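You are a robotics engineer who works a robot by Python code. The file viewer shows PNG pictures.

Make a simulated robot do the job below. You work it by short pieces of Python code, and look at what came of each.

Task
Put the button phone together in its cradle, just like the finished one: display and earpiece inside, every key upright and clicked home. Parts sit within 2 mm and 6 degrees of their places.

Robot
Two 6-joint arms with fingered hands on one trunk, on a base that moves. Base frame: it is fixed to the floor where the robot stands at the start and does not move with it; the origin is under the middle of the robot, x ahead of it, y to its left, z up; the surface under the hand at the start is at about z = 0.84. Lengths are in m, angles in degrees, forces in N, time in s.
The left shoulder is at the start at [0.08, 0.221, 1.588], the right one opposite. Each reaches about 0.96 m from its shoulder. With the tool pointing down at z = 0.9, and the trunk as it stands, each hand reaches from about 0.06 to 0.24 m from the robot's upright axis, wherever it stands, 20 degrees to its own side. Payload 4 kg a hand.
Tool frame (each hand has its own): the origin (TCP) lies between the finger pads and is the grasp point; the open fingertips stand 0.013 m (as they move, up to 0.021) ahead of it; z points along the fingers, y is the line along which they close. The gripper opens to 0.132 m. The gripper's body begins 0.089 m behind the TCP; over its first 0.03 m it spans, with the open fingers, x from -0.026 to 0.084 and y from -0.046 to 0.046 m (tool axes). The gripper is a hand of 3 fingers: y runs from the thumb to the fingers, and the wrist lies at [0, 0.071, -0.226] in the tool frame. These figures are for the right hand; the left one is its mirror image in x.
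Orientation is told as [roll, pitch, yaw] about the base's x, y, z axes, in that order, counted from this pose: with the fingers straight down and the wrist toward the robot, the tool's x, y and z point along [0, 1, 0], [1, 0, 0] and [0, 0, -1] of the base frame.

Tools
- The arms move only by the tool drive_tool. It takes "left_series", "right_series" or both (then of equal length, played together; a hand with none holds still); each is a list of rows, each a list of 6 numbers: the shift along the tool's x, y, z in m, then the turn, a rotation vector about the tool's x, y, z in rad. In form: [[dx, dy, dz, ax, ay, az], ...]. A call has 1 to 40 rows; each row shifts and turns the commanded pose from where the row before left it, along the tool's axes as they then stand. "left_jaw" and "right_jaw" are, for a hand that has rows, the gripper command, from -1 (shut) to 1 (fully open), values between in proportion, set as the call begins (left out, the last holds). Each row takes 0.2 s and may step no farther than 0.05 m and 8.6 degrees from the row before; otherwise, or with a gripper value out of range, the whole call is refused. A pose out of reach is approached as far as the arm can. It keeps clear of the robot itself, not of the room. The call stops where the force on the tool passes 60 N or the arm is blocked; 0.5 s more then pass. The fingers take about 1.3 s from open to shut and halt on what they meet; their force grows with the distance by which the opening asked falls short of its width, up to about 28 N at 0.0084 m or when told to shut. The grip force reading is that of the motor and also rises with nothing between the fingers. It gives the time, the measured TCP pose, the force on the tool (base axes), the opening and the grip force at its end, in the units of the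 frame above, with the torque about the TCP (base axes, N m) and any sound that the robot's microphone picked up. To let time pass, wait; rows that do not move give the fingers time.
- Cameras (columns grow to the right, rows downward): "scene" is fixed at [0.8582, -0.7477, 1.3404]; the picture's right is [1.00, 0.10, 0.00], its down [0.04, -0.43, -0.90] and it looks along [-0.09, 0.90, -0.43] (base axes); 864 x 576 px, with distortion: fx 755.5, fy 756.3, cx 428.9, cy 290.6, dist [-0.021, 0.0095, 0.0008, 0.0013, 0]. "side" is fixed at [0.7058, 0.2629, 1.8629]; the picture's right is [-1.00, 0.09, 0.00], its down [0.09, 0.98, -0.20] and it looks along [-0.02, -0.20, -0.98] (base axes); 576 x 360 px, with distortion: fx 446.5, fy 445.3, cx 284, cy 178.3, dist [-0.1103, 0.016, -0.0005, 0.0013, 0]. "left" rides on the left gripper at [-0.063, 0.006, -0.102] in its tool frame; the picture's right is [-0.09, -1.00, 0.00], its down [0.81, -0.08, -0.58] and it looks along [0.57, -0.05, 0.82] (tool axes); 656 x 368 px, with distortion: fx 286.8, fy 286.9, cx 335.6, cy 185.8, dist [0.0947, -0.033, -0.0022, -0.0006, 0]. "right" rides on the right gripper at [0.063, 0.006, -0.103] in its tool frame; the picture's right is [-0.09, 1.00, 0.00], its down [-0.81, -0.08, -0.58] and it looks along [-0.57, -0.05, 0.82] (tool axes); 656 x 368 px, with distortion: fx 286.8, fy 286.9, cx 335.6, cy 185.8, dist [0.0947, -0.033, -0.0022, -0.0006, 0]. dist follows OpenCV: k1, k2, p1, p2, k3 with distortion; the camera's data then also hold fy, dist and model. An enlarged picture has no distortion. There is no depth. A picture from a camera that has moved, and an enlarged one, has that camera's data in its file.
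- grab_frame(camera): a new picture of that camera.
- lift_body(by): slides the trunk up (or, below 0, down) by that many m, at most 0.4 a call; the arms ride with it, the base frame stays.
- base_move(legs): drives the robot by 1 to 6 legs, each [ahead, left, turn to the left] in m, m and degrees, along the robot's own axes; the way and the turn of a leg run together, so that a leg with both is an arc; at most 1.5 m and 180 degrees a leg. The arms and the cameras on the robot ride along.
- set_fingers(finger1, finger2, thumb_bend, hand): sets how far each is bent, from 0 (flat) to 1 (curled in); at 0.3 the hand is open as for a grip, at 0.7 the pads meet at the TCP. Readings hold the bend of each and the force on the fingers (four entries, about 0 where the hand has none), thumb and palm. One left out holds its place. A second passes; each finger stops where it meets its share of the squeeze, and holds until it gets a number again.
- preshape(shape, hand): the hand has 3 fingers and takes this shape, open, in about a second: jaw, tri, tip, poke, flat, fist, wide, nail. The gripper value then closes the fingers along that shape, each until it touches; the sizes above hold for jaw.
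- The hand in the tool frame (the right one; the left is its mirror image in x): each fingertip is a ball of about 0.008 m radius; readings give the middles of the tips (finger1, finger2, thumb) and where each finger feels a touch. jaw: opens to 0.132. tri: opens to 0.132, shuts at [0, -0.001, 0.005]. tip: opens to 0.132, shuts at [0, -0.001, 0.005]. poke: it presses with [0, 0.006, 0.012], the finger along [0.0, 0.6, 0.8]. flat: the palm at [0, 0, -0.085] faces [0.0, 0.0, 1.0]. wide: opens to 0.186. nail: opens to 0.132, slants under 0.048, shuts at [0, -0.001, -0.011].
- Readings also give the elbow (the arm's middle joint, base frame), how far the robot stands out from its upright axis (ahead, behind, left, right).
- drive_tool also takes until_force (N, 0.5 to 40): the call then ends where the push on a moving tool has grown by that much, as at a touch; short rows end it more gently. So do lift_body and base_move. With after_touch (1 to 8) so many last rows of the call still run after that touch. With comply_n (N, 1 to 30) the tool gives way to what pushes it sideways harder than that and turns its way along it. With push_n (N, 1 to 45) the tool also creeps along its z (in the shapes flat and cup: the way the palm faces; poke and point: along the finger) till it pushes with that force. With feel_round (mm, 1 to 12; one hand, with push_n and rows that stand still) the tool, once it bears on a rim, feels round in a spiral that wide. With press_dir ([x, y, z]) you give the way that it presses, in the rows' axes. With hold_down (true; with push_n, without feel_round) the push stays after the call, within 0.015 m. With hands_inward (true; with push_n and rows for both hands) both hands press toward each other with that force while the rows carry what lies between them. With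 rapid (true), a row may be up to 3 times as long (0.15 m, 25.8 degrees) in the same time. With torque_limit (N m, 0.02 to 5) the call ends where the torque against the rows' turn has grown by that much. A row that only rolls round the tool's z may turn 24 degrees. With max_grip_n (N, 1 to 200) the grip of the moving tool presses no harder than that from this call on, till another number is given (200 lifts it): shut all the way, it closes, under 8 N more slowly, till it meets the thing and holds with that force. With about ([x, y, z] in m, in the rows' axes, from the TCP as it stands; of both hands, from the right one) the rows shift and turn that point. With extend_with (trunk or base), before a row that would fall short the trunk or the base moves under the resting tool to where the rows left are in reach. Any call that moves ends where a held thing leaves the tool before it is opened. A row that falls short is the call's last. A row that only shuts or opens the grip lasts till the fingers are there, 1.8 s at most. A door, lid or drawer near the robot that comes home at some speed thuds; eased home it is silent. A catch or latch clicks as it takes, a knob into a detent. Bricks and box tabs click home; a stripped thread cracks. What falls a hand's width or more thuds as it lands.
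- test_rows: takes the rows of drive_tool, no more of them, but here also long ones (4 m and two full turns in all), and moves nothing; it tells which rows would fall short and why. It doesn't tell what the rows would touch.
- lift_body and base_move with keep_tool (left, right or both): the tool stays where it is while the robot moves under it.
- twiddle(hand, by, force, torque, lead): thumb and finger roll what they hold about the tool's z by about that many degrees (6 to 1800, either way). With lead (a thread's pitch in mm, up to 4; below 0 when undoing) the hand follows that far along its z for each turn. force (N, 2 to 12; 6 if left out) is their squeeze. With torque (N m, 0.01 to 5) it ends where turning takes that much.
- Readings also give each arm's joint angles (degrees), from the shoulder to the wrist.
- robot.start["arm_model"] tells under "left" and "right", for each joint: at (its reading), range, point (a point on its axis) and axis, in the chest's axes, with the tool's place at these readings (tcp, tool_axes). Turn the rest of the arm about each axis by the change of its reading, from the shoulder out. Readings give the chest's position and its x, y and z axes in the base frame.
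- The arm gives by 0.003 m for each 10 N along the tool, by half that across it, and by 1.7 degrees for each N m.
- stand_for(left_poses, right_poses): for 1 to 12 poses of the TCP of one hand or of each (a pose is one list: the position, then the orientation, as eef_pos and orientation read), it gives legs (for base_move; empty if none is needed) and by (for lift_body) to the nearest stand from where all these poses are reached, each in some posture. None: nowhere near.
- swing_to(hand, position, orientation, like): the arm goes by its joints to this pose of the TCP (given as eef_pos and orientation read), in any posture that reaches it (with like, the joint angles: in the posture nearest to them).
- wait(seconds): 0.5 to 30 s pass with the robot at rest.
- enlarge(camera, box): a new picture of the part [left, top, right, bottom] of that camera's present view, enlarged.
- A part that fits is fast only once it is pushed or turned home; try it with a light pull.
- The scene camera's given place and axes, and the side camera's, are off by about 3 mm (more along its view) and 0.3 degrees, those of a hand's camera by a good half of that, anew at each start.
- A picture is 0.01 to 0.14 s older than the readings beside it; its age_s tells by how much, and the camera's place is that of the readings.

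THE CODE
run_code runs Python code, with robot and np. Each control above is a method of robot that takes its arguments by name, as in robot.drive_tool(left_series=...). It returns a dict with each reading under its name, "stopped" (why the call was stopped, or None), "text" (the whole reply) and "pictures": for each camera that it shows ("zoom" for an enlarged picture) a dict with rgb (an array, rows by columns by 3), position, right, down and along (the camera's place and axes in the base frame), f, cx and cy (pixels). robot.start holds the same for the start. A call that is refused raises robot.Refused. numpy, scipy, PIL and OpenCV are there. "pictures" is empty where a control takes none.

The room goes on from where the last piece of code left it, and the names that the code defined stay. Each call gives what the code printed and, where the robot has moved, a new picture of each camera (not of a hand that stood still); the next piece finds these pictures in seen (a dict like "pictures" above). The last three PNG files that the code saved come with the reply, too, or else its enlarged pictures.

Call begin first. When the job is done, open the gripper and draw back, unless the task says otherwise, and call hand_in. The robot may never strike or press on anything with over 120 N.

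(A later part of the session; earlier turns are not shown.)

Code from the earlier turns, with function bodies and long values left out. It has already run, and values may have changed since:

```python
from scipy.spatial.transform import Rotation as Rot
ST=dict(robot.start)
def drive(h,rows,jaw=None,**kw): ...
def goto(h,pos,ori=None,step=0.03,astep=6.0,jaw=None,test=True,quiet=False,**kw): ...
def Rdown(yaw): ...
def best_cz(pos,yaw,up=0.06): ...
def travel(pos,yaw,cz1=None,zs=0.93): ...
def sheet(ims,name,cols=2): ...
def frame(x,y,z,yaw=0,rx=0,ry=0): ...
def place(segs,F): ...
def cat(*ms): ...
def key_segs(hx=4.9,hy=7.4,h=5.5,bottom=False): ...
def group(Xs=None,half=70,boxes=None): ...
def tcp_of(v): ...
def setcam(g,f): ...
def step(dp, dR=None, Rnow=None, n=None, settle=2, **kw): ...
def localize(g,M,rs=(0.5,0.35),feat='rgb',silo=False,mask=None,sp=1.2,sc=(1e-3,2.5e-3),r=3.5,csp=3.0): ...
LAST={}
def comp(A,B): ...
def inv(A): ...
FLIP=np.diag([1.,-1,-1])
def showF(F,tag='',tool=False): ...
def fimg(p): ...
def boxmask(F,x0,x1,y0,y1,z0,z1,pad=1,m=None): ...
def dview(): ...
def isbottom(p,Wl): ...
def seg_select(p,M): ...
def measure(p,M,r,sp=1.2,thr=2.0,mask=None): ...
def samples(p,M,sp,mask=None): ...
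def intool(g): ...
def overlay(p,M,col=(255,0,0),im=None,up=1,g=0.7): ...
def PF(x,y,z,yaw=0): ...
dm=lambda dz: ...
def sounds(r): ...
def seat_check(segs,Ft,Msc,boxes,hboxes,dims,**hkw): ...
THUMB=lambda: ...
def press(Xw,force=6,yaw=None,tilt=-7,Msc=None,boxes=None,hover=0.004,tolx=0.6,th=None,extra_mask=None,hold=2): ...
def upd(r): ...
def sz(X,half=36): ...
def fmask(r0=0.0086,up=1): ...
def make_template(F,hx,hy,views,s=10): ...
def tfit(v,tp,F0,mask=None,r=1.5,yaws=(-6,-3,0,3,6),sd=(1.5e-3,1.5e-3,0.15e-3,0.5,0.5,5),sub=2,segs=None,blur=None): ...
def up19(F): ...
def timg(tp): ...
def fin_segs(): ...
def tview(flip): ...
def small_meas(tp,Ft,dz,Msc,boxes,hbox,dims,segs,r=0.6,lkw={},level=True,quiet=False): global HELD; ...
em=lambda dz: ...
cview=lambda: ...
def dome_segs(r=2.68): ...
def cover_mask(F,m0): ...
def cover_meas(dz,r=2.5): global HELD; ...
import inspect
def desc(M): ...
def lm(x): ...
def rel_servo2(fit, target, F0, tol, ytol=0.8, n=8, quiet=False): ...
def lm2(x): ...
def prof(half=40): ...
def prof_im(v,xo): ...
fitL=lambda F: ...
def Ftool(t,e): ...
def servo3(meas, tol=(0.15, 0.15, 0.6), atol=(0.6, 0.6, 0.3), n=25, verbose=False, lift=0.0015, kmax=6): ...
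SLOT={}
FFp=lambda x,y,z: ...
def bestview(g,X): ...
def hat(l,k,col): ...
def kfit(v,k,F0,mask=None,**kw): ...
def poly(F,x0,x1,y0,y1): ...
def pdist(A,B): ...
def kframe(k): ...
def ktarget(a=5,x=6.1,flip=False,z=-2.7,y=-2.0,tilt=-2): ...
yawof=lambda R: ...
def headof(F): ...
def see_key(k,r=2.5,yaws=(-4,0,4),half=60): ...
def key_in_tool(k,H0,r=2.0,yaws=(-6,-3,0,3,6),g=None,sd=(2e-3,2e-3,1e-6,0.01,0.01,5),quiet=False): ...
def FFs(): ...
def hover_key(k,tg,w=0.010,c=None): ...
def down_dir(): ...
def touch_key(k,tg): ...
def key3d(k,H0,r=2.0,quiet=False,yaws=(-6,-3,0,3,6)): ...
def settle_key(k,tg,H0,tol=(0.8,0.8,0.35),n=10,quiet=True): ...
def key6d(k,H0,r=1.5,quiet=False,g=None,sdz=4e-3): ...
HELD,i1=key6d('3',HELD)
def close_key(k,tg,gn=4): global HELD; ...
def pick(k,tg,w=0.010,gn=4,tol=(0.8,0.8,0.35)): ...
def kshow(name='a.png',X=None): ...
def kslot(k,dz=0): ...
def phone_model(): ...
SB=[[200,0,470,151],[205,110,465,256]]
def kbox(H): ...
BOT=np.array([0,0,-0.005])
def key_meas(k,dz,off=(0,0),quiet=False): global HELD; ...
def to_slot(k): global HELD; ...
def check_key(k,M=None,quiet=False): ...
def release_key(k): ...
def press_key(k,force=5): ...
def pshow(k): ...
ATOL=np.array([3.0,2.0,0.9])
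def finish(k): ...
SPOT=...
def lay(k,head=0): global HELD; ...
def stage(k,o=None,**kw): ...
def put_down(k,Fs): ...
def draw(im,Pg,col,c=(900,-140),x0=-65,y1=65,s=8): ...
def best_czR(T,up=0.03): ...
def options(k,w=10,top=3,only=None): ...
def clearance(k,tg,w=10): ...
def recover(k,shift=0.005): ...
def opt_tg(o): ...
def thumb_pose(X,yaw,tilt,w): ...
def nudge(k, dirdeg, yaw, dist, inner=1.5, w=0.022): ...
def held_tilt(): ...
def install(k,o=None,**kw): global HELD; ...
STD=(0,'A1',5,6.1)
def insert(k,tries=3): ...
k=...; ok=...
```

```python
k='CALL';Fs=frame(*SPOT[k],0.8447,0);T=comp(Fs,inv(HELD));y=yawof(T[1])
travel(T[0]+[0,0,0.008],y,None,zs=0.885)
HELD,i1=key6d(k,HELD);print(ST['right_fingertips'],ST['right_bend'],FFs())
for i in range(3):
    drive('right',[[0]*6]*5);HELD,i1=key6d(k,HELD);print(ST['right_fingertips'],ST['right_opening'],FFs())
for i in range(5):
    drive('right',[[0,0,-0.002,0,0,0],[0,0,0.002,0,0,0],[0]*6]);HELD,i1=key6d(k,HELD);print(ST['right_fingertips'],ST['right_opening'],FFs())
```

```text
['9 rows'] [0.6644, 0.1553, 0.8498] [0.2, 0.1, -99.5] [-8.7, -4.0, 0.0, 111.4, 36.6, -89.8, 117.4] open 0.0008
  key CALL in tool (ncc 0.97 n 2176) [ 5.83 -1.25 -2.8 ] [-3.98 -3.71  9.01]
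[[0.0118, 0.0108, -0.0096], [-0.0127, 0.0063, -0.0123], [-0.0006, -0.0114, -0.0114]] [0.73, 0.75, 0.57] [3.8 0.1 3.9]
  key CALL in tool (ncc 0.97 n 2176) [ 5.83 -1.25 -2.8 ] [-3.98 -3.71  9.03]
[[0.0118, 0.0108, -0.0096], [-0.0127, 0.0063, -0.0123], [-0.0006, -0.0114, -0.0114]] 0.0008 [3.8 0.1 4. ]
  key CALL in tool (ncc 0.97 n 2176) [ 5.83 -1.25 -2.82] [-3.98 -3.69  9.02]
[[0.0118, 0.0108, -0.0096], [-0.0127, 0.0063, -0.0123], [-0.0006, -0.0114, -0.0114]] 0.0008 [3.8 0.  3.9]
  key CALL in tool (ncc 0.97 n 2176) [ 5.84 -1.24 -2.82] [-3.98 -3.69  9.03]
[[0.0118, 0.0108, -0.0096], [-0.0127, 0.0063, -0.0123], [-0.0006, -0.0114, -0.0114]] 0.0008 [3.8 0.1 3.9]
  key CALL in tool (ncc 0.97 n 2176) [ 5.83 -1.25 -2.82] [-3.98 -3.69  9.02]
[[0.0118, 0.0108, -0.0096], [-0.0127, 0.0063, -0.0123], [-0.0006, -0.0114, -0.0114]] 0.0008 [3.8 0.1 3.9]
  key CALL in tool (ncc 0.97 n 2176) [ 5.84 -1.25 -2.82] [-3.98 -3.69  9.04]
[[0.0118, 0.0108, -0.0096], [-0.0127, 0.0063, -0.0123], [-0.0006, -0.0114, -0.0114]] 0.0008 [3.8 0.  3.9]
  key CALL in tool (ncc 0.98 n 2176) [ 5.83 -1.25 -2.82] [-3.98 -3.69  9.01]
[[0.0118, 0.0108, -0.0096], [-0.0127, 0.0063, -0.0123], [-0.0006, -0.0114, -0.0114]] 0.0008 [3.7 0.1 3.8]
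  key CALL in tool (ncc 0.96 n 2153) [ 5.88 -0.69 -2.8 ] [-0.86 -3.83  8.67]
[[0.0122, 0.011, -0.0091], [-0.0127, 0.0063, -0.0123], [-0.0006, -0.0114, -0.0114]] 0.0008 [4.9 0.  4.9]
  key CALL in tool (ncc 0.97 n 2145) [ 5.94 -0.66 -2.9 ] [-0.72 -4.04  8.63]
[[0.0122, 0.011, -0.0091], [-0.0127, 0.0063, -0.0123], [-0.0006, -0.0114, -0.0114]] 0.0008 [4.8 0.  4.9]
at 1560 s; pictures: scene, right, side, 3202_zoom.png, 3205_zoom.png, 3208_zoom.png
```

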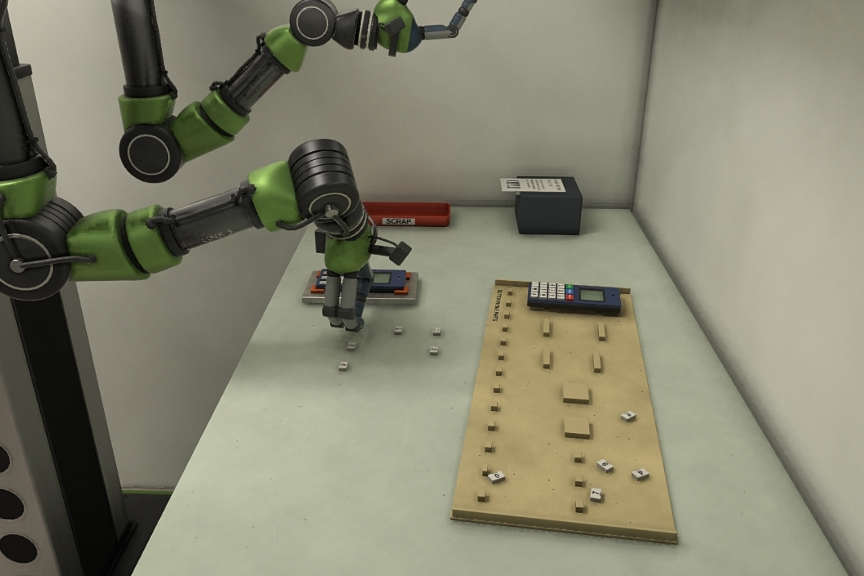

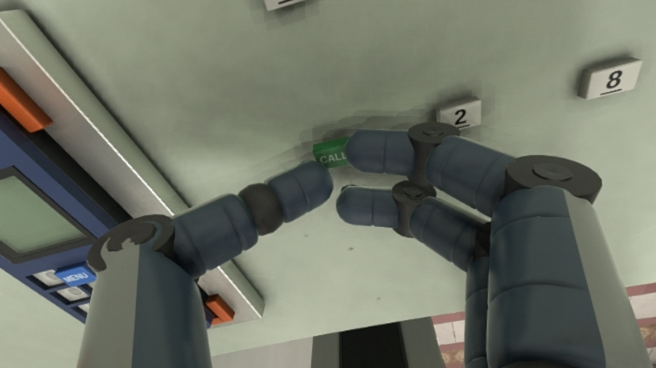

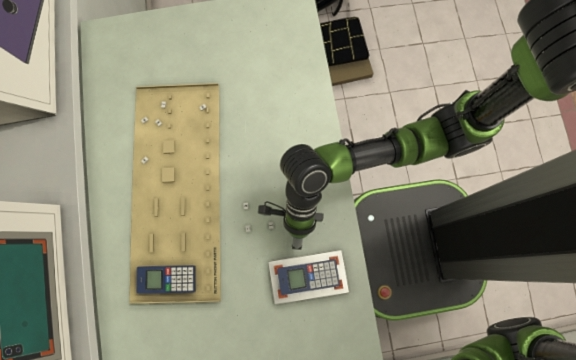

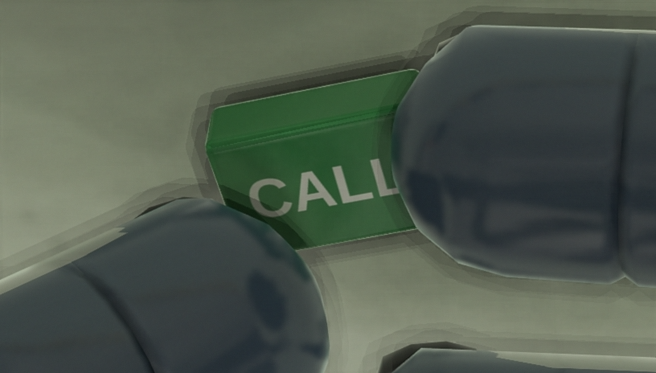

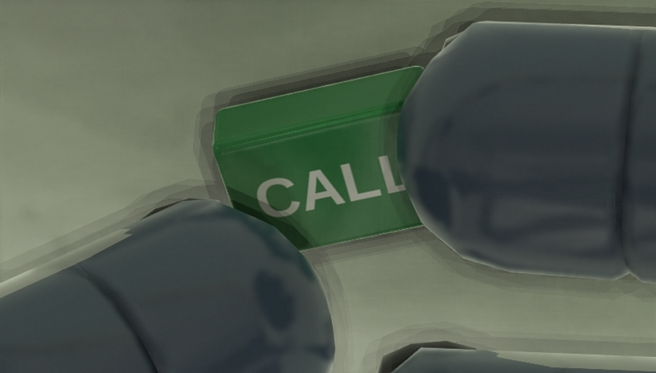

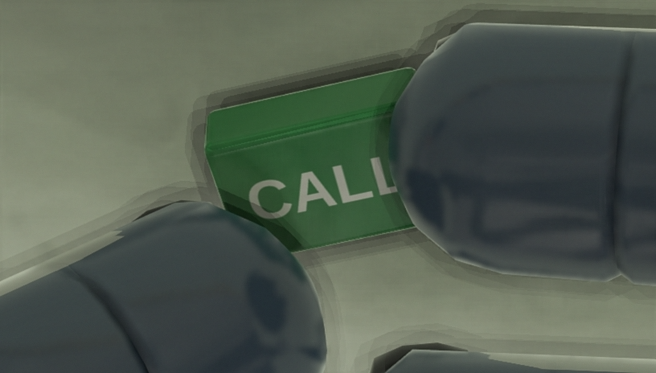

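```python
def deliver(k):
    global HELD
    step([0,0,0.008],n=2,settle=0)
    T=comp(kslot(k,10),inv(HELD));y=yawof(T[1])
    travel(T[0]+[0,0,0.012],y,best_cz(T[0],y,0.03)[0],zs=0.885)
    HELD,i1=key6d(k,HELD)
    if i1['ncc']<0.8: print('held badly');return False
    T=comp(kslot(k,9),inv(HELD));goto('right',T[0],Rdown(yawof(T[1]))@Rot.from_euler('x',2,degrees=True).as_matrix(),quiet=True)
    for i in range(14):
        HELD,i1=key6d(k,HELD,quiet=True)
        if abs(held_tilt()[0]+1.5)<4: break
        drive('right',[[0,0,-0.003,0,0,0.02],[0,0,0.003,0,0,-0.02],[0]*6])
    print('  tilt',held_tilt().round(1),i)
    if i1['ncc']<0.8 or np.abs(held_tilt()[:2]).max()>8: print('held badly');return False
    T=comp(kslot(k,8),inv(HELD));goto('right',T[0],T[1],quiet=True)
    servo3(key_meas(k,5.0,quiet=True),tol=(0.9,0.9,1.0),atol=ATOL,n=4,lift=0.001)
    if not insert(k): print('insert failed');return False
    return finish(k)
def install(k,o=None,**kw):
    o=o or options(k,top=1,only=[(False,1)])[0];print(k,o)
    if not pick(k,opt_tg(o),**kw): print('pick failed');return False
    return deliver(k)
k='CALL';ok=deliver(k);print(ok)
if ok: k='2';ok=install(k,STD);print(ok)
pshow(k)
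```

```text
['8 rows'] [0.6373, 0.2957, 0.8876] [-0.4, -0.4, -95.1] [-30.2, 3.4, 0.0, 109.9, 30.1, -86.5, 134.4] open 0.0008
  key CALL in tool (ncc 0.98 n 2135) [ 5.93 -0.55 -2.84] [-1.08 -3.87  8.36]
  tilt [ 0.7 -4.9  8.4] 3
  [1] err tool mm [ 0.42 -0.38  0.26] deg [-0.19  0.7   0.13] OK
Traceback (most recent call last):
  File "code158", line 17, in deliver
    if not insert(k): print('insert failed');return False
           ~~~~~~^^^
  File "code156", line 4, in insert
    if not servo3(mq,tol=(0.2,0.2,0.6),atol=ATOL,n=30,lift=0.0012): return False
           ~~~~~~^^^^^^^^^^^^^^^^^^^^^^^^^^^^^^^^^^^^^^^^^^^^^^^^^
  File "code124", line 5, in servo3
    dp,dR,R=meas();rv=np.degrees(Rot.from_matrix(dR).as_rotvec());dt=dp*1000;dl=R.T@dt
            ~~~~^^
  File "code141", line 27, in meas
    if info['inl']<0.55 or i1['ncc']<0.75: raise RuntimeError('weak fit')
                                           ^^^^^^^^^^^^^^^^^^^^^^^^^^^^^^
RuntimeError: weak fit
at 1570 s; pictures: scene, right, side, 3242_zoom.png, 3243_zoom.png, 3244_zoom.png
```

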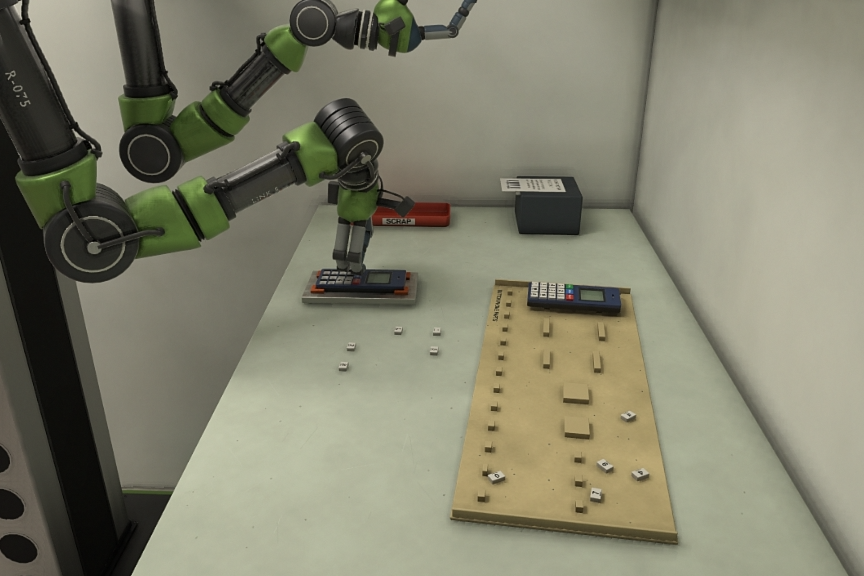

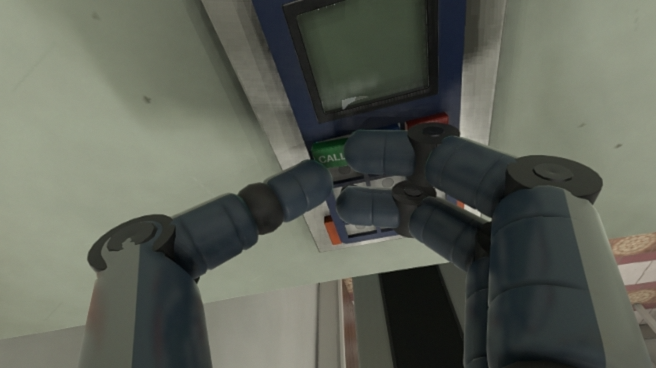

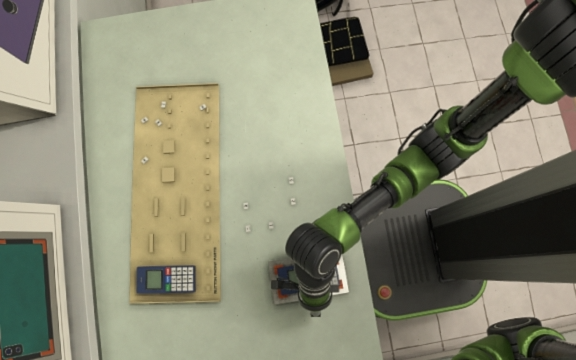

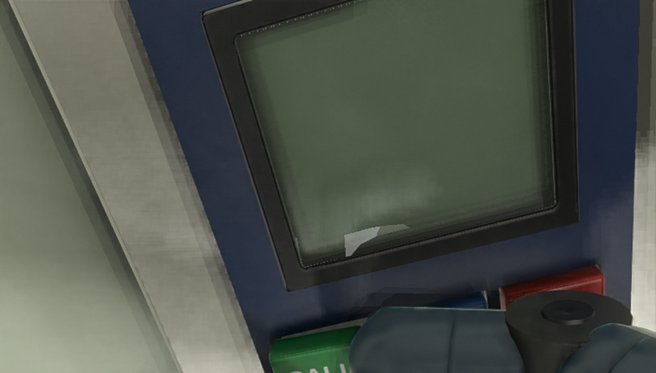

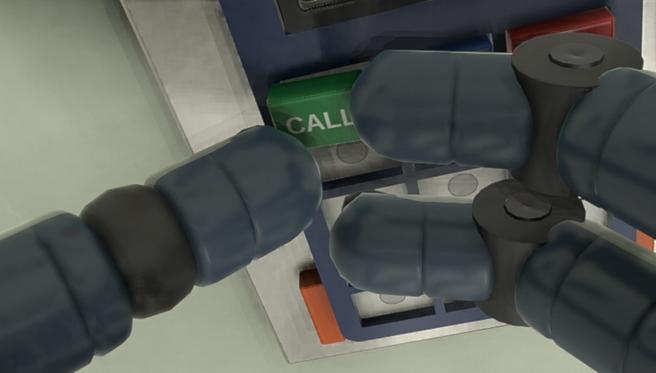

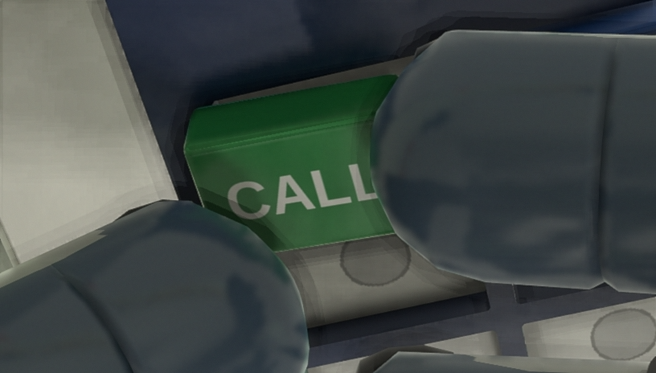

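```python
print(LAST['info']['inl'],LAST['info']['n'],LAST['i1'],LAST['off'],LAST['eul'],(LAST['info']['e']*1000).round(2))
g=LAST['g'];M=phone_model()
sheet([overlay(v,cat(M,place(key_segs(h=5,bottom=True),comp(LAST['tcp'],HELD)))) for v in g],'a.png',2)
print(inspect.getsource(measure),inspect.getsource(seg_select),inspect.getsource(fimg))
```

```text
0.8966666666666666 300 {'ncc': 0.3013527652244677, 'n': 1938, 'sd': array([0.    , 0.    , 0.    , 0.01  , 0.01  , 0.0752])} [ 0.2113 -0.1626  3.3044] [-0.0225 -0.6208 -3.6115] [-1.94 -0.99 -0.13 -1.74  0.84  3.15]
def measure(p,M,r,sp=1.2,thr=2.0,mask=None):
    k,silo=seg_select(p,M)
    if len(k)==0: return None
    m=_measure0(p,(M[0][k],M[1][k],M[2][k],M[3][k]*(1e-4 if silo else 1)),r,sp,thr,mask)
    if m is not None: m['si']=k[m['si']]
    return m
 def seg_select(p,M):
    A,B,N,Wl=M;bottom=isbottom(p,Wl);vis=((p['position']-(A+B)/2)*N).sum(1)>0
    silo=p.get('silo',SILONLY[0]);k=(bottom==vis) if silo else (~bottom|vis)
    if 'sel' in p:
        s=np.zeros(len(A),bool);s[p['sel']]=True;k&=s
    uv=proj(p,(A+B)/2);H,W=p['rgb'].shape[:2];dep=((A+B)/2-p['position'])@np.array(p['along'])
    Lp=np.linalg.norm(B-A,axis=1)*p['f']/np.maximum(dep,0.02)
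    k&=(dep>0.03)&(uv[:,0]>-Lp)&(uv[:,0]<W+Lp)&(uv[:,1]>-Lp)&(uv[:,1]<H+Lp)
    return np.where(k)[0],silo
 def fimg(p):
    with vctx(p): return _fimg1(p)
at 1570 s; pictures: a.png
```

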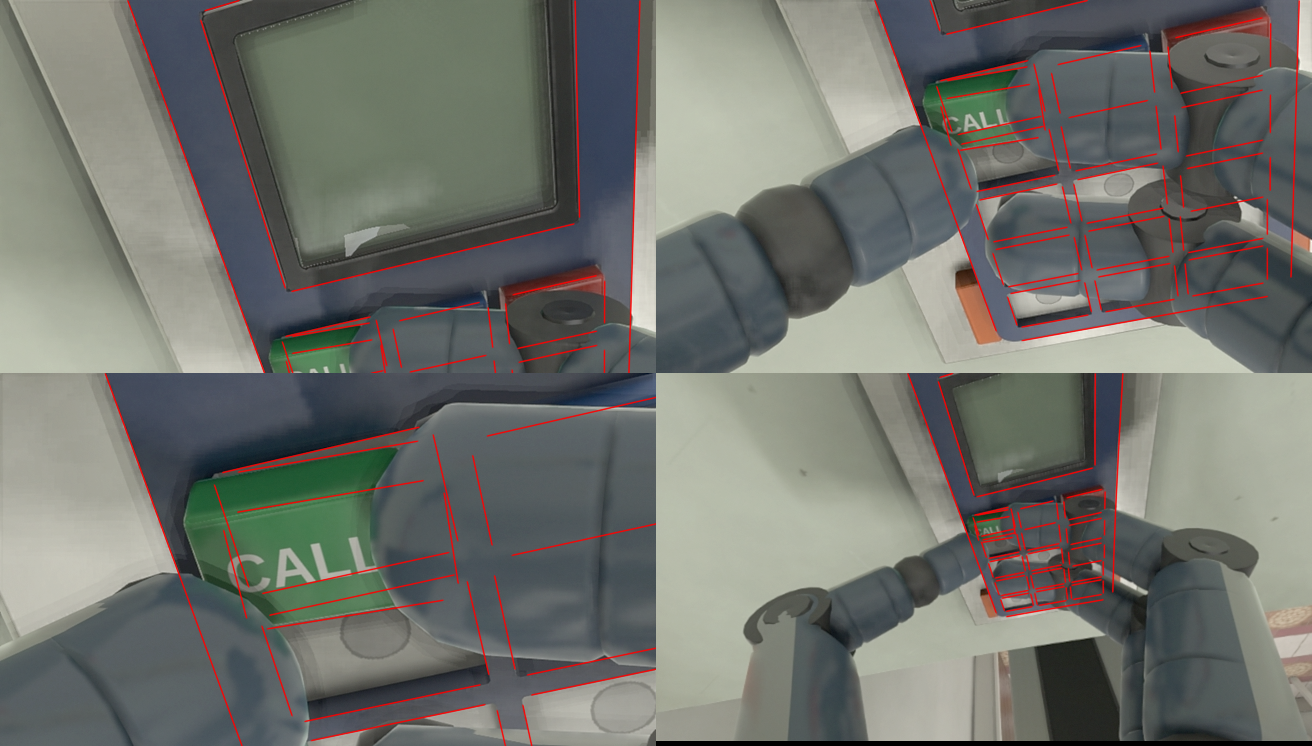

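```python
def key6d(k,H0,r=1.5,quiet=False,g=None,sdz=4e-3):
    if g is None: g=group(boxes=[kbox(H0)])
    for rr in (max(r,1.5),3.2):
        H,i1=key_in_tool(k,H0,r=rr,yaws=(-3,0,3),quiet=True,g=g)
        if i1['ncc']>0.45:
            for it in range(2): H,i1=kfit(LAST['gt'][0],k,H,fmask(0.0082),r=0,sd=(3e-3,3e-3,sdz,10,10,5))
        LAST['i1']=i1
        if i1['ncc']>0.85: break
    if not quiet: showF(H,'  key %s in tool (ncc %.2f n %d)'%(k,i1['ncc'],i1['n']),True)
    return H,i1
k='CALL';HELD,i1=key6d(k,Ftool([5.9,-1.5,-2.9],[-3,-4,8.5]))
ok=insert(k) and finish(k);print(ok)
if ok: k='2';ok=install(k,STD);print(ok)
pshow(k)
```

```text
key CALL in tool (ncc 0.97 n 2349) [ 5.58 -1.21 -2.41] [-4.94 -4.98  8.45]
  [1] err tool mm [ 0.01 -0.06  0.23] deg [ 1.07 -0.02 -0.17] OK
   bottom off [-0.26 -0.68  2.5 ] [-0.4  0.3 -0.1] fit 0.90/328 ncc 0.98 held [ 5.65 -0.99 -3.05] Fz 1.9 [7.3 0.  5. ]
   bottom off [-0.22 -0.48  2.64] [-1.4  0.2  0.1] fit 0.90/325 ncc 0.98 held [ 5.76 -1.07 -3.36] Fz 0.7 [6.5 0.1 4.8]
  [1] err tool mm [-0.15 -0.1  -0.37] deg [ 0.57 -0.19  0.06] OK
   bottom off [ 0.44 -0.08  3.43] [ 2.5 -0.9 -0.1] fit 0.90/326 ncc 0.97 held [ 5.96 -0.72 -3.16] Fz 2.2 [6.2 0.  4.4]
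   bottom off [ 0.37 -0.05  3.34] [ 2.6 -0.8 -0.1] fit 0.90/326 ncc 0.97 held [ 5.91 -0.74 -3.08] Fz 1.6 [6.4 0.  4.5]
  [10] err tool mm [ 0.   -0.04  0.6 ] deg [-2.58  0.27 -0.03] OK
   bottom off [ 0.04 -0.6   3.23] [ 1.5 -0.5  0.1] fit 0.89/332 ncc 0.98 held [ 5.77 -0.78 -3.18] Fz 2.5 [6.4 0.  4.9]
   bottom off [ 0.03 -0.59  3.28] [ 1.5 -0.5  0.1] fit 0.90/331 ncc 0.98 held [ 5.78 -0.77 -3.18] Fz 1.3 [6.2 0.  4.8]
False
at 1594 s; pictures: scene, right, side, a.png
```

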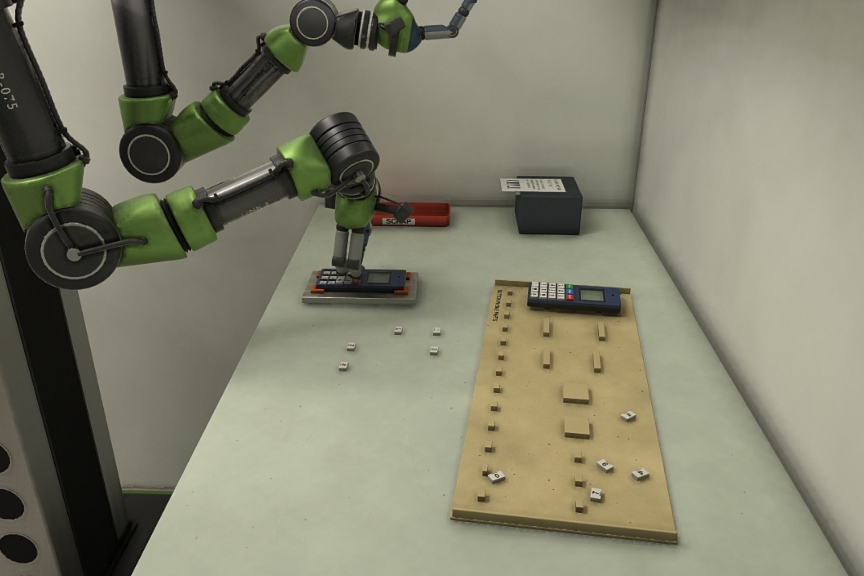

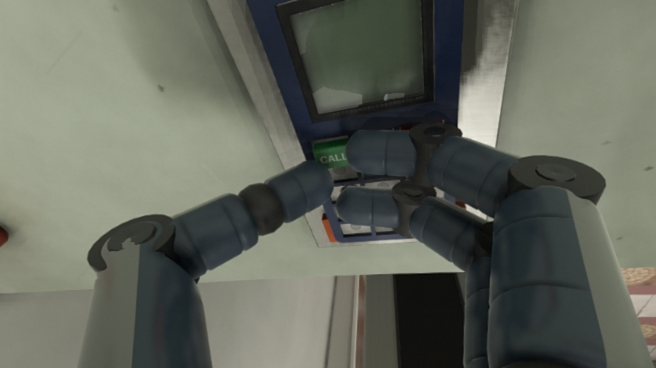

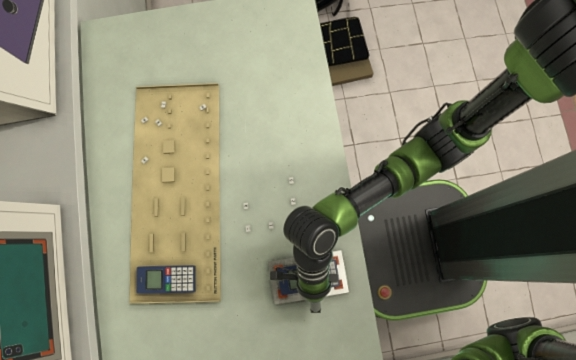

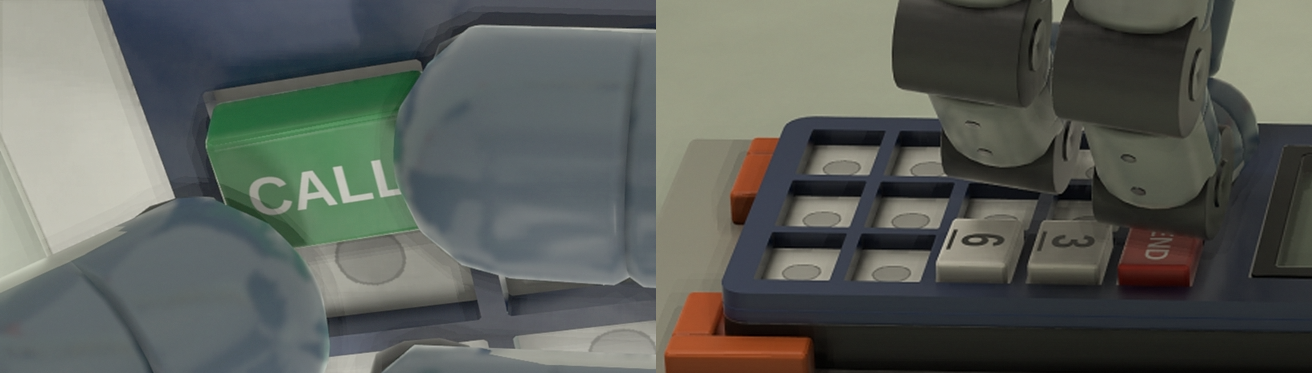

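```python
step([0,0,0.008],n=2)
ok=lay('CALL');print(ok)
def install(k,o=None,z=-3.15,**kw):
    o=o or options(k,top=1,only=[(False,1)])[0];print(k,o)
    if not pick(k,ktarget(o[2],o[3],False,z=z,y=-1.7),**dict(dict(tol=(0.5,0.8,0.25)),**kw)): print('pick failed');return False
    return deliver(k)
STD=(0,'A1',5,6.6)
if ok: ok=install('CALL',STD);print(ok)
pshow(k)
```

```text
['9 rows'] [0.6648, 0.1536, 0.8614] [0.0, -0.3, -98.7] [-8.6, -3.3, 0.0, 112.8, 36.8, -92.4, 118.1] open 0.001
  key CALL in tool (ncc 0.97 n 2151) [ 5.84 -0.5  -3.06] [-4.1  -4.8   8.22]
  top z at touch 0.8447 lies at [ 0.669   0.158   0.8447 -0.4388] 0.99
True
CALL (0, 'A1', 5, 6.6)
  [4] err tool mm [-0.2   0.01  0.81] deg [-0.27 -0.24 -0.06] OK
  [3] err tool mm [-0.45 -0.23 -0.02] deg [-0.    0.01 -0.25] OK
  key CALL in tool (ncc 0.98 n 2160) [ 6.64  0.1  -3.  ] [-2.75 -0.95  7.05]
  key CALL in tool (ncc 0.94 n 2538) [ 6.37  0.34 -2.27] [ 0.07 -1.81  6.95]
  closed 0.0009 [5.2 0.  5.5] lifted 0.0004 [4.4 0.  4.7] HOLDS
['8 rows'] [0.6396, 0.297, 0.8849] [0.0, -0.5, -93.6] [-30.3, 3.5, 0.0, 109.3, 30.4, -86.6, 132.8] open 0.0
  key CALL in tool (ncc 0.99 n 2080) [ 6.58 -1.03 -2.71] [-8.83 -3.83  7.44]
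  tilt [ 0.8 -3.4  6.6] 7
  [2] err tool mm [ 0.44 -0.15  0.  ] deg [ 0.54  0.64 -0.32] OK
  [5] err tool mm [0.14 0.07 0.55] deg [ 0.69  0.61 -0.32] OK
   bottom off [ 0.57 -0.29  2.31] [-1.2  0.1  0.2] fit 0.90/293 ncc 0.97 held [ 6.65  0.28 -2.48] Fz 1.2 [4.8 0.  4.7]
   bottom off [ 0.58 -0.09  2.09] [-1.7 -0.9  0.4] fit 0.91/293 ncc 0.98 held [ 6.69  0.21 -2.59] Fz 1.1 [5.5 0.  4.9]
  [4] err tool mm [-0.01  0.12 -0.26] deg [ 1.78  0.76 -0.5 ] OK
   bottom off [-0.15  0.04  1.82] [-1.9 -0.7  0.5] fit 0.87/297 ncc 0.98 held [ 6.66  0.2  -2.54] Fz -0.1 [5.3 0.  4.9]
  CALL seat off [-0.46  0.17  0.01] [ 0.2 -0.2 -0. ] fit 0.85 ncc 0.99
  [1] err tool mm [ 0.45 -0.71 -0.15] deg [-0.06  0.09  0.12] OK
   >>> heard: snap t= 1654.7
  press F [-0.1, -0.2, 4.5] [0.1 0.1 4. ] None
  CALL seat off [-0.13 -0.11  0.16] [ 0.2 -0.5  0.2] fit 0.84 ncc 0.99
True
at 1657 s; pictures: scene, right, side, a.png
```

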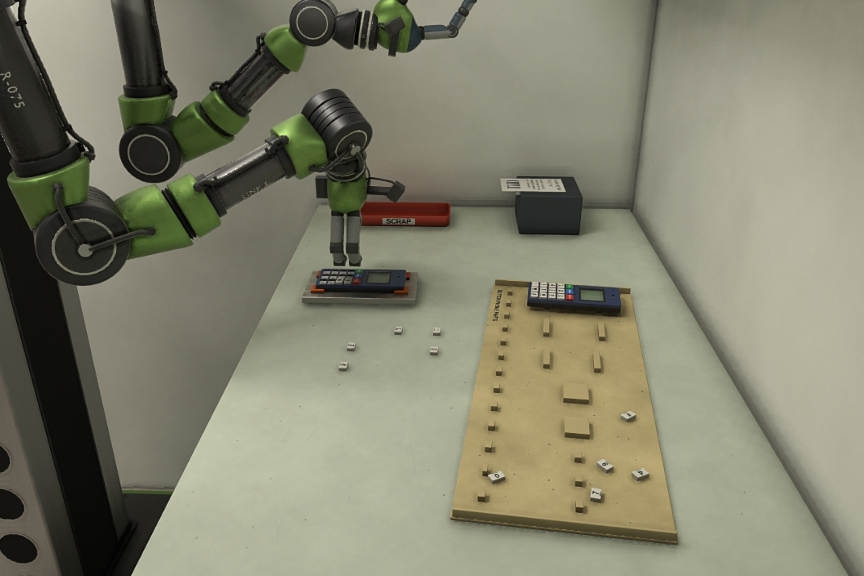

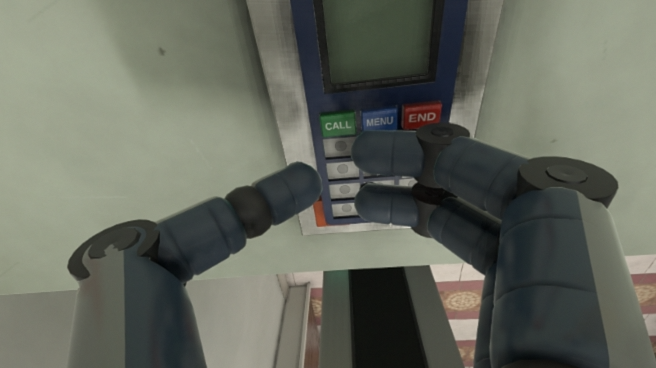

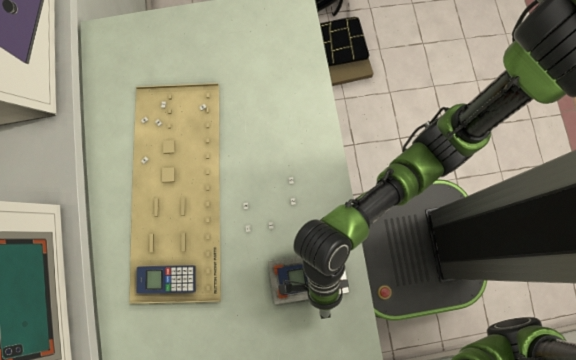

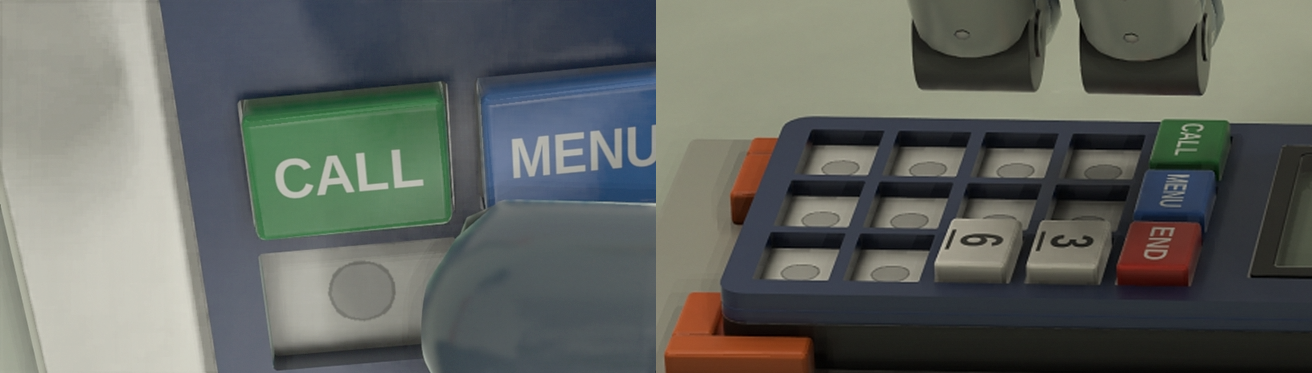

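```python
for k in ('2','1'):
    ok=install(k,STD);print(ok)
    if not ok: break
pshow(k)
```

```text
2 (0, 'A1', 5, 6.6)
grip: open 0.0096 gf 0.0 [0.0, 0.0, 0.0, 0.0, 0.0, 0.0] F [0.4, 0.1, -0.9] [[0.0121, 0.0132, -0.0117], [-0.0122, 0.0141, -0.0108], [0.0001, -0.0143, -0.012]] None
['11 rows'] [0.6639, 0.1048, 0.8625] [0.0, 0.2, -94.4] [-0.2, -3.5, 0.0, 113.1, 40.4, -99.7, 108.9] open 0.0095
  [3] err tool mm [-0.66  0.04  0.13] deg [0.34 0.15 0.45] OK
  [2] err tool mm [-0.32  0.07 -0.01] deg [-0.   -0.01  0.51] OK
  key 2 in tool (ncc 0.98 n 2001) [ 6.4  -0.78 -3.18] [-1.66 -0.64  6.68]
  key 2 in tool (ncc 0.98 n 1996) [ 6.38 -0.77 -3.18] [-1.33 -1.16  6.58]
  closed 0.0025 [3.7 0.  4. ] lifted 0.0025 [3.5 0.1 3.7] HOLDS
['11 rows'] [0.6273, 0.2787, 0.8852] [-0.2, 0.3, -93.2] [-28.4, 0.4, 0.0, 112.7, 32.2, -87.5, 131.2] open 0.0024
  key 2 in tool (ncc 0.96 n 2125) [ 6.42 -1.4  -3.36] [-5.46 -2.07  6.64]
  tilt [-5.2 -2.   6.7] 0
  [3] err tool mm [1.16 0.4  0.31] deg [-0.01 -0.14 -0.12] 
  [7] err tool mm [ 0.14  0.03 -0.17] deg [ 0.05 -0.23 -0.12] OK
   bottom off [-0.44  0.44  2.46] [-0.2 -0.1  0.1] fit 0.89/411 ncc 0.98 held [ 6.6  -1.22 -3.34] Fz 1.2 [4.7 0.  3.6]
   bottom off [-0.45  0.44  2.47] [-0.2 -0.1  0. ] fit 0.90/409 ncc 0.98 held [ 6.6  -1.23 -3.35] Fz 1.3 [4.6 0.1 3.8]
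  [25] err tool mm [-0.09  0.03 -0.02] deg [-0.22 -0.19  0.16] OK
   bottom off [-0.07  0.41  2.42] [-0.2  0.1 -0.2] fit 0.88/399 ncc 0.98 held [ 6.54 -0.96 -3.47] Fz 1.5 [4.3 0.  3.6]
   bottom off [-0.3   0.27  1.65] [-4.3  0.3  0. ] fit 0.88/402 ncc 0.99 held [ 6.38 -1.62 -3.47] Fz 1.8 [5.3 0.  3.7]
  2 seat off [-0.21  0.27  0.11] [-0.  -0.2  0.1] fit 0.85 ncc 1.00
  [1] err tool mm [ 0.03  0.73 -1.1 ] deg [0.1  0.04 0.14] OK
   >>> heard: snap t= 1730.4
  press F [-0.6, -1.0, 5.0] [0.  0.1 5.3] None
  2 seat off [-0.07 -0.02  0.16] [ 0.2 -0.2  0. ] fit 0.86 ncc 1.00
True
1 (0, 'A1', 5, 6.6)
grip: open 0.0113 gf 0.1 [0.0, 0.0, 0.1, 0.0, 0.0, 0.0] F [0.0, -0.3, -0.2] [[0.0124, 0.0121, -0.0117], [-0.0129, 0.0133, -0.0108], [0.0003, -0.015, -0.0128]] None
['10 rows'] [0.7161, 0.1543, 0.8608] [0.1, 0.2, -95.8] [-6.7, 4.8, 0.0, 103.7, 38.4, -94.1, 113.8] open 0.0113
  [2] err tool mm [0.34 0.54 0.75] deg [ 0.24  0.23 -0.29] OK
  [3] err tool mm [ 0.21 -0.37 -0.23] deg [ 0.    0.01 -0.22] OK
  key 1 in tool (ncc 0.98 n 2187) [ 7.17 -0.9  -3.72] [-2.18 -0.31  5.41]
  key 1 in tool (ncc 0.98 n 2192) [ 7.2  -0.93 -3.74] [-2.41 -0.62  5.32]
  closed 0.0023 [3.4 0.  3.7] lifted 0.0023 [3.3 0.  3.3] HOLDS
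['10 rows'] [0.6256, 0.2964, 0.8835] [-0.2, 0.1, -92.4] [-30.9, 2.0, 0.0, 110.7, 31.1, -86.6, 132.4] open 0.0023
  key 1 in tool (ncc 0.95 n 2204) [ 7.23 -0.98 -3.72] [-2.56 -0.79  4.98]
  tilt [-5.1 -0.8  5.3] 0
  [1] err tool mm [-0.12 -0.82 -0.47] deg [-0.43 -0.19 -0.04] OK
  [10] err tool mm [ 0.1  -0.11  0.17] deg [-0.57  0.09 -0.  ] OK
   bottom off [-0.18  0.28  2.7 ] [-0.  -0.4 -0.1] fit 0.81/321 ncc 0.98 held [ 7.09 -1.27 -3.72] Fz 1.7 [5.8 0.  3.7]
   bottom off [-0.34 -0.05  2.78] [ 1.1 -0.   0.1] fit 0.82/324 ncc 0.98 held [ 7.05 -1.14 -3.81] Fz 2.1 [6.9 0.  5. ]
  [9] err tool mm [ 0.19  0.07 -0.46] deg [ 0.74 -0.37  0.04] OK
   bottom off [-0.27 -0.22  1.97] [-2.8 -0.5 -0.2] fit 0.78/315 ncc 0.98 held [ 7.08 -1.18 -3.96] Fz 2.6 [6.6 0.  4.7]
   bottom off [-0.14 -0.04  2.16] [-3.1 -0.9 -0. ] fit 0.79/319 ncc 0.98 held [ 7.1  -1.18 -4.03] Fz 2.1 [6.1 0.1 4.5]
  1 seat off [-0.34  0.16  0.14] [ 0.2 -0.2 -0.1] fit 0.83 ncc 1.00
  [1] err tool mm [ 0.15  0.22 -0.62] deg [-0.02  0.05  0.03] OK
   >>> heard: snap t= 1788.8
  press F [0.1, 0.6, 5.9] [0.  0.1 6.3] None
  1 seat off [-0.02 -0.11  0.39] [ 0.2 -0.3 -0.1] fit 0.86 ncc 1.00
True
at 1793 s; pictures: scene, right, side, a.png
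```

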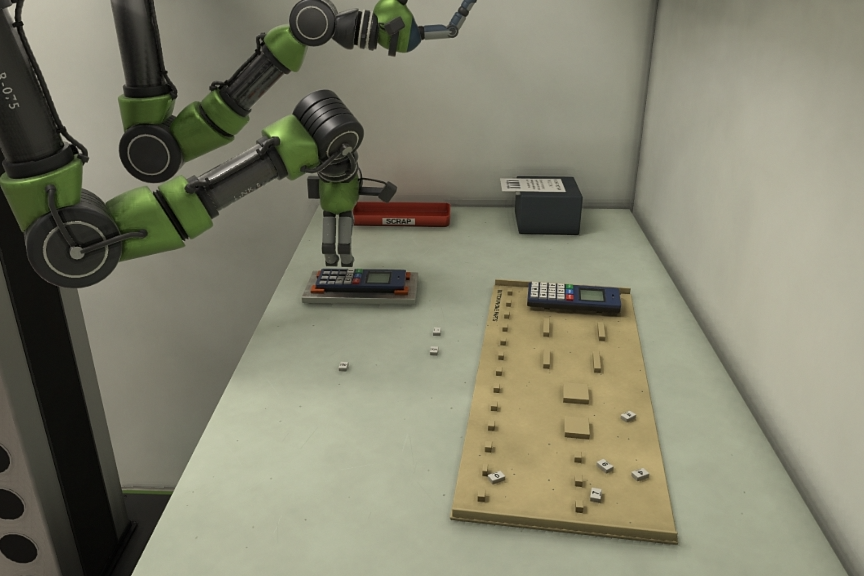

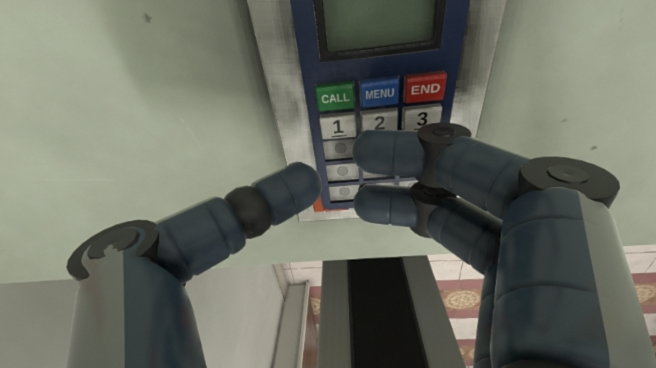

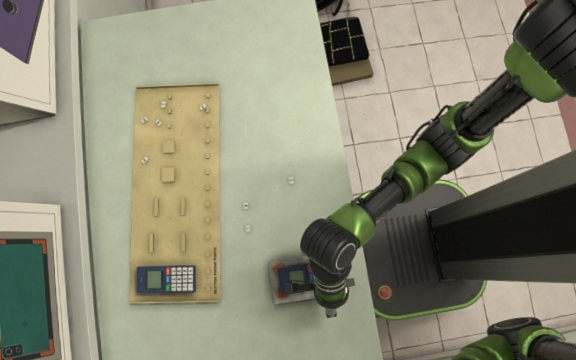

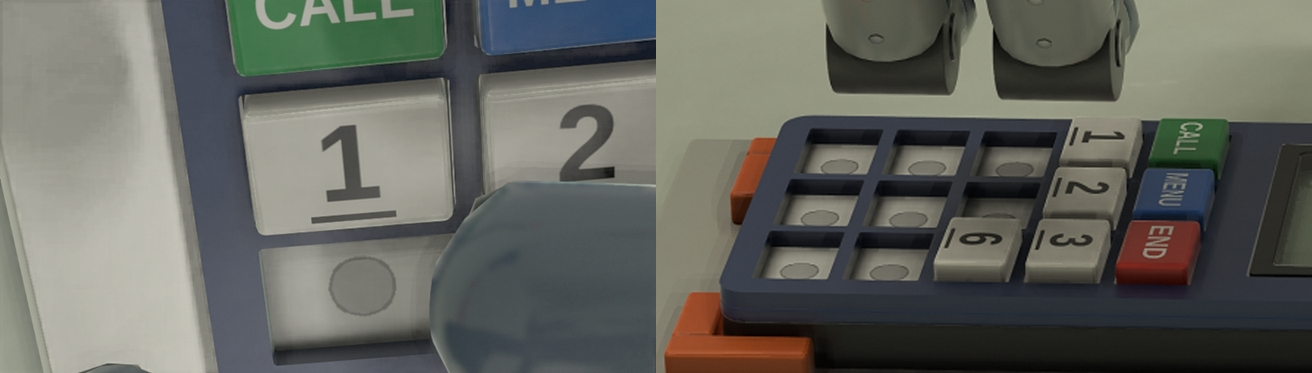

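```python
def key_meas(k,dz,off=(0,0),quiet=False):
    Ft=kslot(k);M=phone_model();bias=-2.3 if SLOT[k][1]>-1 else 0
    Rg=Ft[1]@Rot.from_euler('x',bias,degrees=True).as_matrix()
    def meas():
        global HELD
        g=group(boxes=SB+[kbox(HELD)]);HELD,i1=key6d(k,HELD,r=0.6,quiet=True,g=g[2:],sdz=1e-3)
        gs=g[:2]+[g[-1]];info=localize(gs,M,mask=boxmask(HELD,-5,5,-7.5,7.5,-5,0,2,fmask()),r=3.0);setcam(g,gs[0])
        p,R=tcp_of(gs[0]);LAST['g']=g;LAST['tcp']=(p,R);LAST['info']=info
        W=comp((p,R),HELD);rel=comp(inv(Ft),W);e=Rot.from_matrix(rel[1]).as_euler('xyz',degrees=True);b=(rel[0]+rel[1]@BOT-BOT)*1000;LAST['off']=b;LAST['eul']=e
        if not quiet: print('   bottom off',b.round(2),e.round(1),'fit %.2f/%d ncc %.2f'%(info['inl'],info['n'],i1['ncc']),'held',(HELD[0]*1000).round(2),'Fz',ST['right_force'][2],FFs())
        if info['inl']<0.55 or i1['ncc']<0.75: raise RuntimeError('weak fit')
        dR=Rg@W[1].T;rv=np.degrees(Rot.from_matrix(dR).as_rotvec());turn=not(np.abs(rv)<ATOL).all()
        Rb=dR@R if turn else R;tb=Ft[0]+Ft[1]@(BOT+[off[0]/1000,off[1]/1000,dz/1000])
        return tb-Rb@(HELD[0]+HELD[1]@BOT)-p,dR,R
    return meas
ATOL=np.array([2.6,2.0,0.9])
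k='5';ok=install(k,STD);print(ok)
if ok: k='4';ok=install(k);print(ok)
pshow(k)
```

```text
5 (0, 'A1', 5, 6.6)
grip: open 0.0104 gf 0.1 [0.0, 0.0, 0.0, 0.0, 0.0, 0.1] F [0.0, -0.3, 0.3] [[0.0121, 0.0134, -0.0097], [-0.0127, 0.0128, -0.0108], [-0.0002, -0.014, -0.0124]] None
['13 rows'] [0.7738, 0.1044, 0.8641] [0.2, -0.1, -95.1] [0.6, 12.6, 0.0, 94.1, 39.9, -97.6, 106.8] open 0.0103
  [1] err tool mm [-0.58 -0.07  1.01] deg [-0.09 -0.1  -0.09] OK
  [3] err tool mm [ 0.29 -0.47  0.14] deg [ 0.   -0.    0.14] OK
  key 5 in tool (ncc 0.98 n 2133) [ 7.32 -1.29 -3.42] [-3.39 -0.34  6.72]
  key 5 in tool (ncc 0.98 n 2132) [ 7.29 -1.3  -3.36] [-3.39 -0.35  6.71]
  closed 0.003 [3.9 0.1 4. ] lifted 0.003 [3.8 0.  4.2] HOLDS
['13 rows'] [0.613, 0.2778, 0.885] [0.1, 0.0, -93.2] [-29.7, -1.6, 0.0, 114.8, 31.1, -87.0, 132.2] open 0.003
  key 5 in tool (ncc 0.97 n 2147) [ 7.35 -1.34 -3.35] [-3.3  -0.54  6.41]
  tilt [-3.2 -0.3  6.6] 0
  [2] err tool mm [-0.16  0.79 -0.74] deg [ 0.26 -0.35 -0.14] OK
  [11] err tool mm [-0.11  0.01  0.08] deg [ 0.04 -0.36 -0.05] OK
   bottom off [-0.13 -0.09  1.57] [-2.8  0.3  0.1] fit 0.87/426 ncc 0.98 held [ 7.34 -1.37 -3.34] Fz 1.7 [5.7 0.  4.2]
  5 seat off [0.13 0.21 0.21] [ 0.4 -0.3 -0. ] fit 0.90 ncc 1.00
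  [3] err tool mm [-0.52  0.09  1.15] deg [0.1  0.18 0.34] OK
   >>> heard: snap t= 1838.0
  press F [-1.1, 0.1, 5.1] [0.  0.  5.3] None
  5 seat off [-0.08 -0.01 -0.02] [ 0.3 -0.  -0. ] fit 0.93 ncc 1.00
True
4 (1.3, 'A1', 18, 6.1, 'y192', 'm15', (2.2, '9', 1))
['trunk 1.34', '26 rows'] [1.004, -0.1228, 0.8671] [-0.2, 0.2, -167.8] [16.8, 46.2, 0.0, 47.9, 19.3, -58.3, 149.6] open 0.0109
  [4] err tool mm [-0.05 -0.48 -0.57] deg [ 0.04 -0.09 -0.2 ] OK
  [1] err tool mm [ 0.12  0.33 -0.14] deg [ 0.    0.   -0.15] OK
  key 4 in tool (ncc 0.99 n 2217) [ 6.06 -1.34 -2.63] [-2.23  0.68 17.03]
  key 4 in tool (ncc 0.99 n 2208) [ 6.21 -1.28 -2.92] [-2.08 -0.63 16.88]
  closed 0.0016 [4.3 0.  5.1] lifted 0.0016 [4.3 0.  4.4] HOLDS
['25 rows'] [0.6149, 0.2966, 0.8831] [0.2, 0.0, -103.4] [-33.4, 1.5, 0.0, 119.6, 24.2, -88.1, 146.8] open 0.0016
  key 4 in tool (ncc 0.96 n 2214) [ 5.95 -1.3  -2.45] [-2.75 -1.28 15.86]
  tilt [-2.7 -1.3 15.8] 0
  [2] err tool mm [ 0.57 -0.14  0.98] deg [-0.08 -0.47  0.23] OK
  [16] err tool mm [-0.17  0.05 -0.6 ] deg [-0.3  -0.15  0.12] OK
   bottom off [ 0.08 -0.26  1.59] [-4.  -0.  -0.1] fit 0.80/385 ncc 0.98 held [ 6.13 -1.92 -3.08] Fz 0.7 [6.2 0.  5.1]
  4 seat off [0.39 0.16 0.6 ] [ 0.1 -0.9  0. ] fit 0.95 ncc 1.00
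  [1] err tool mm [ 0.26 -0.47 -0.26] deg [ 0.5  -0.18  0.3 ] OK
   >>> heard: snap t= 1899.9
  press F [-0.6, 0.8, 6.0] [0. 0. 6.] None
  4 seat off [ 0.14 -0.1   0.55] [ 0.1 -0.6  0. ] fit 0.95 ncc 1.00
True
at 1902 s; pictures: scene, right, left, side, a.png
```

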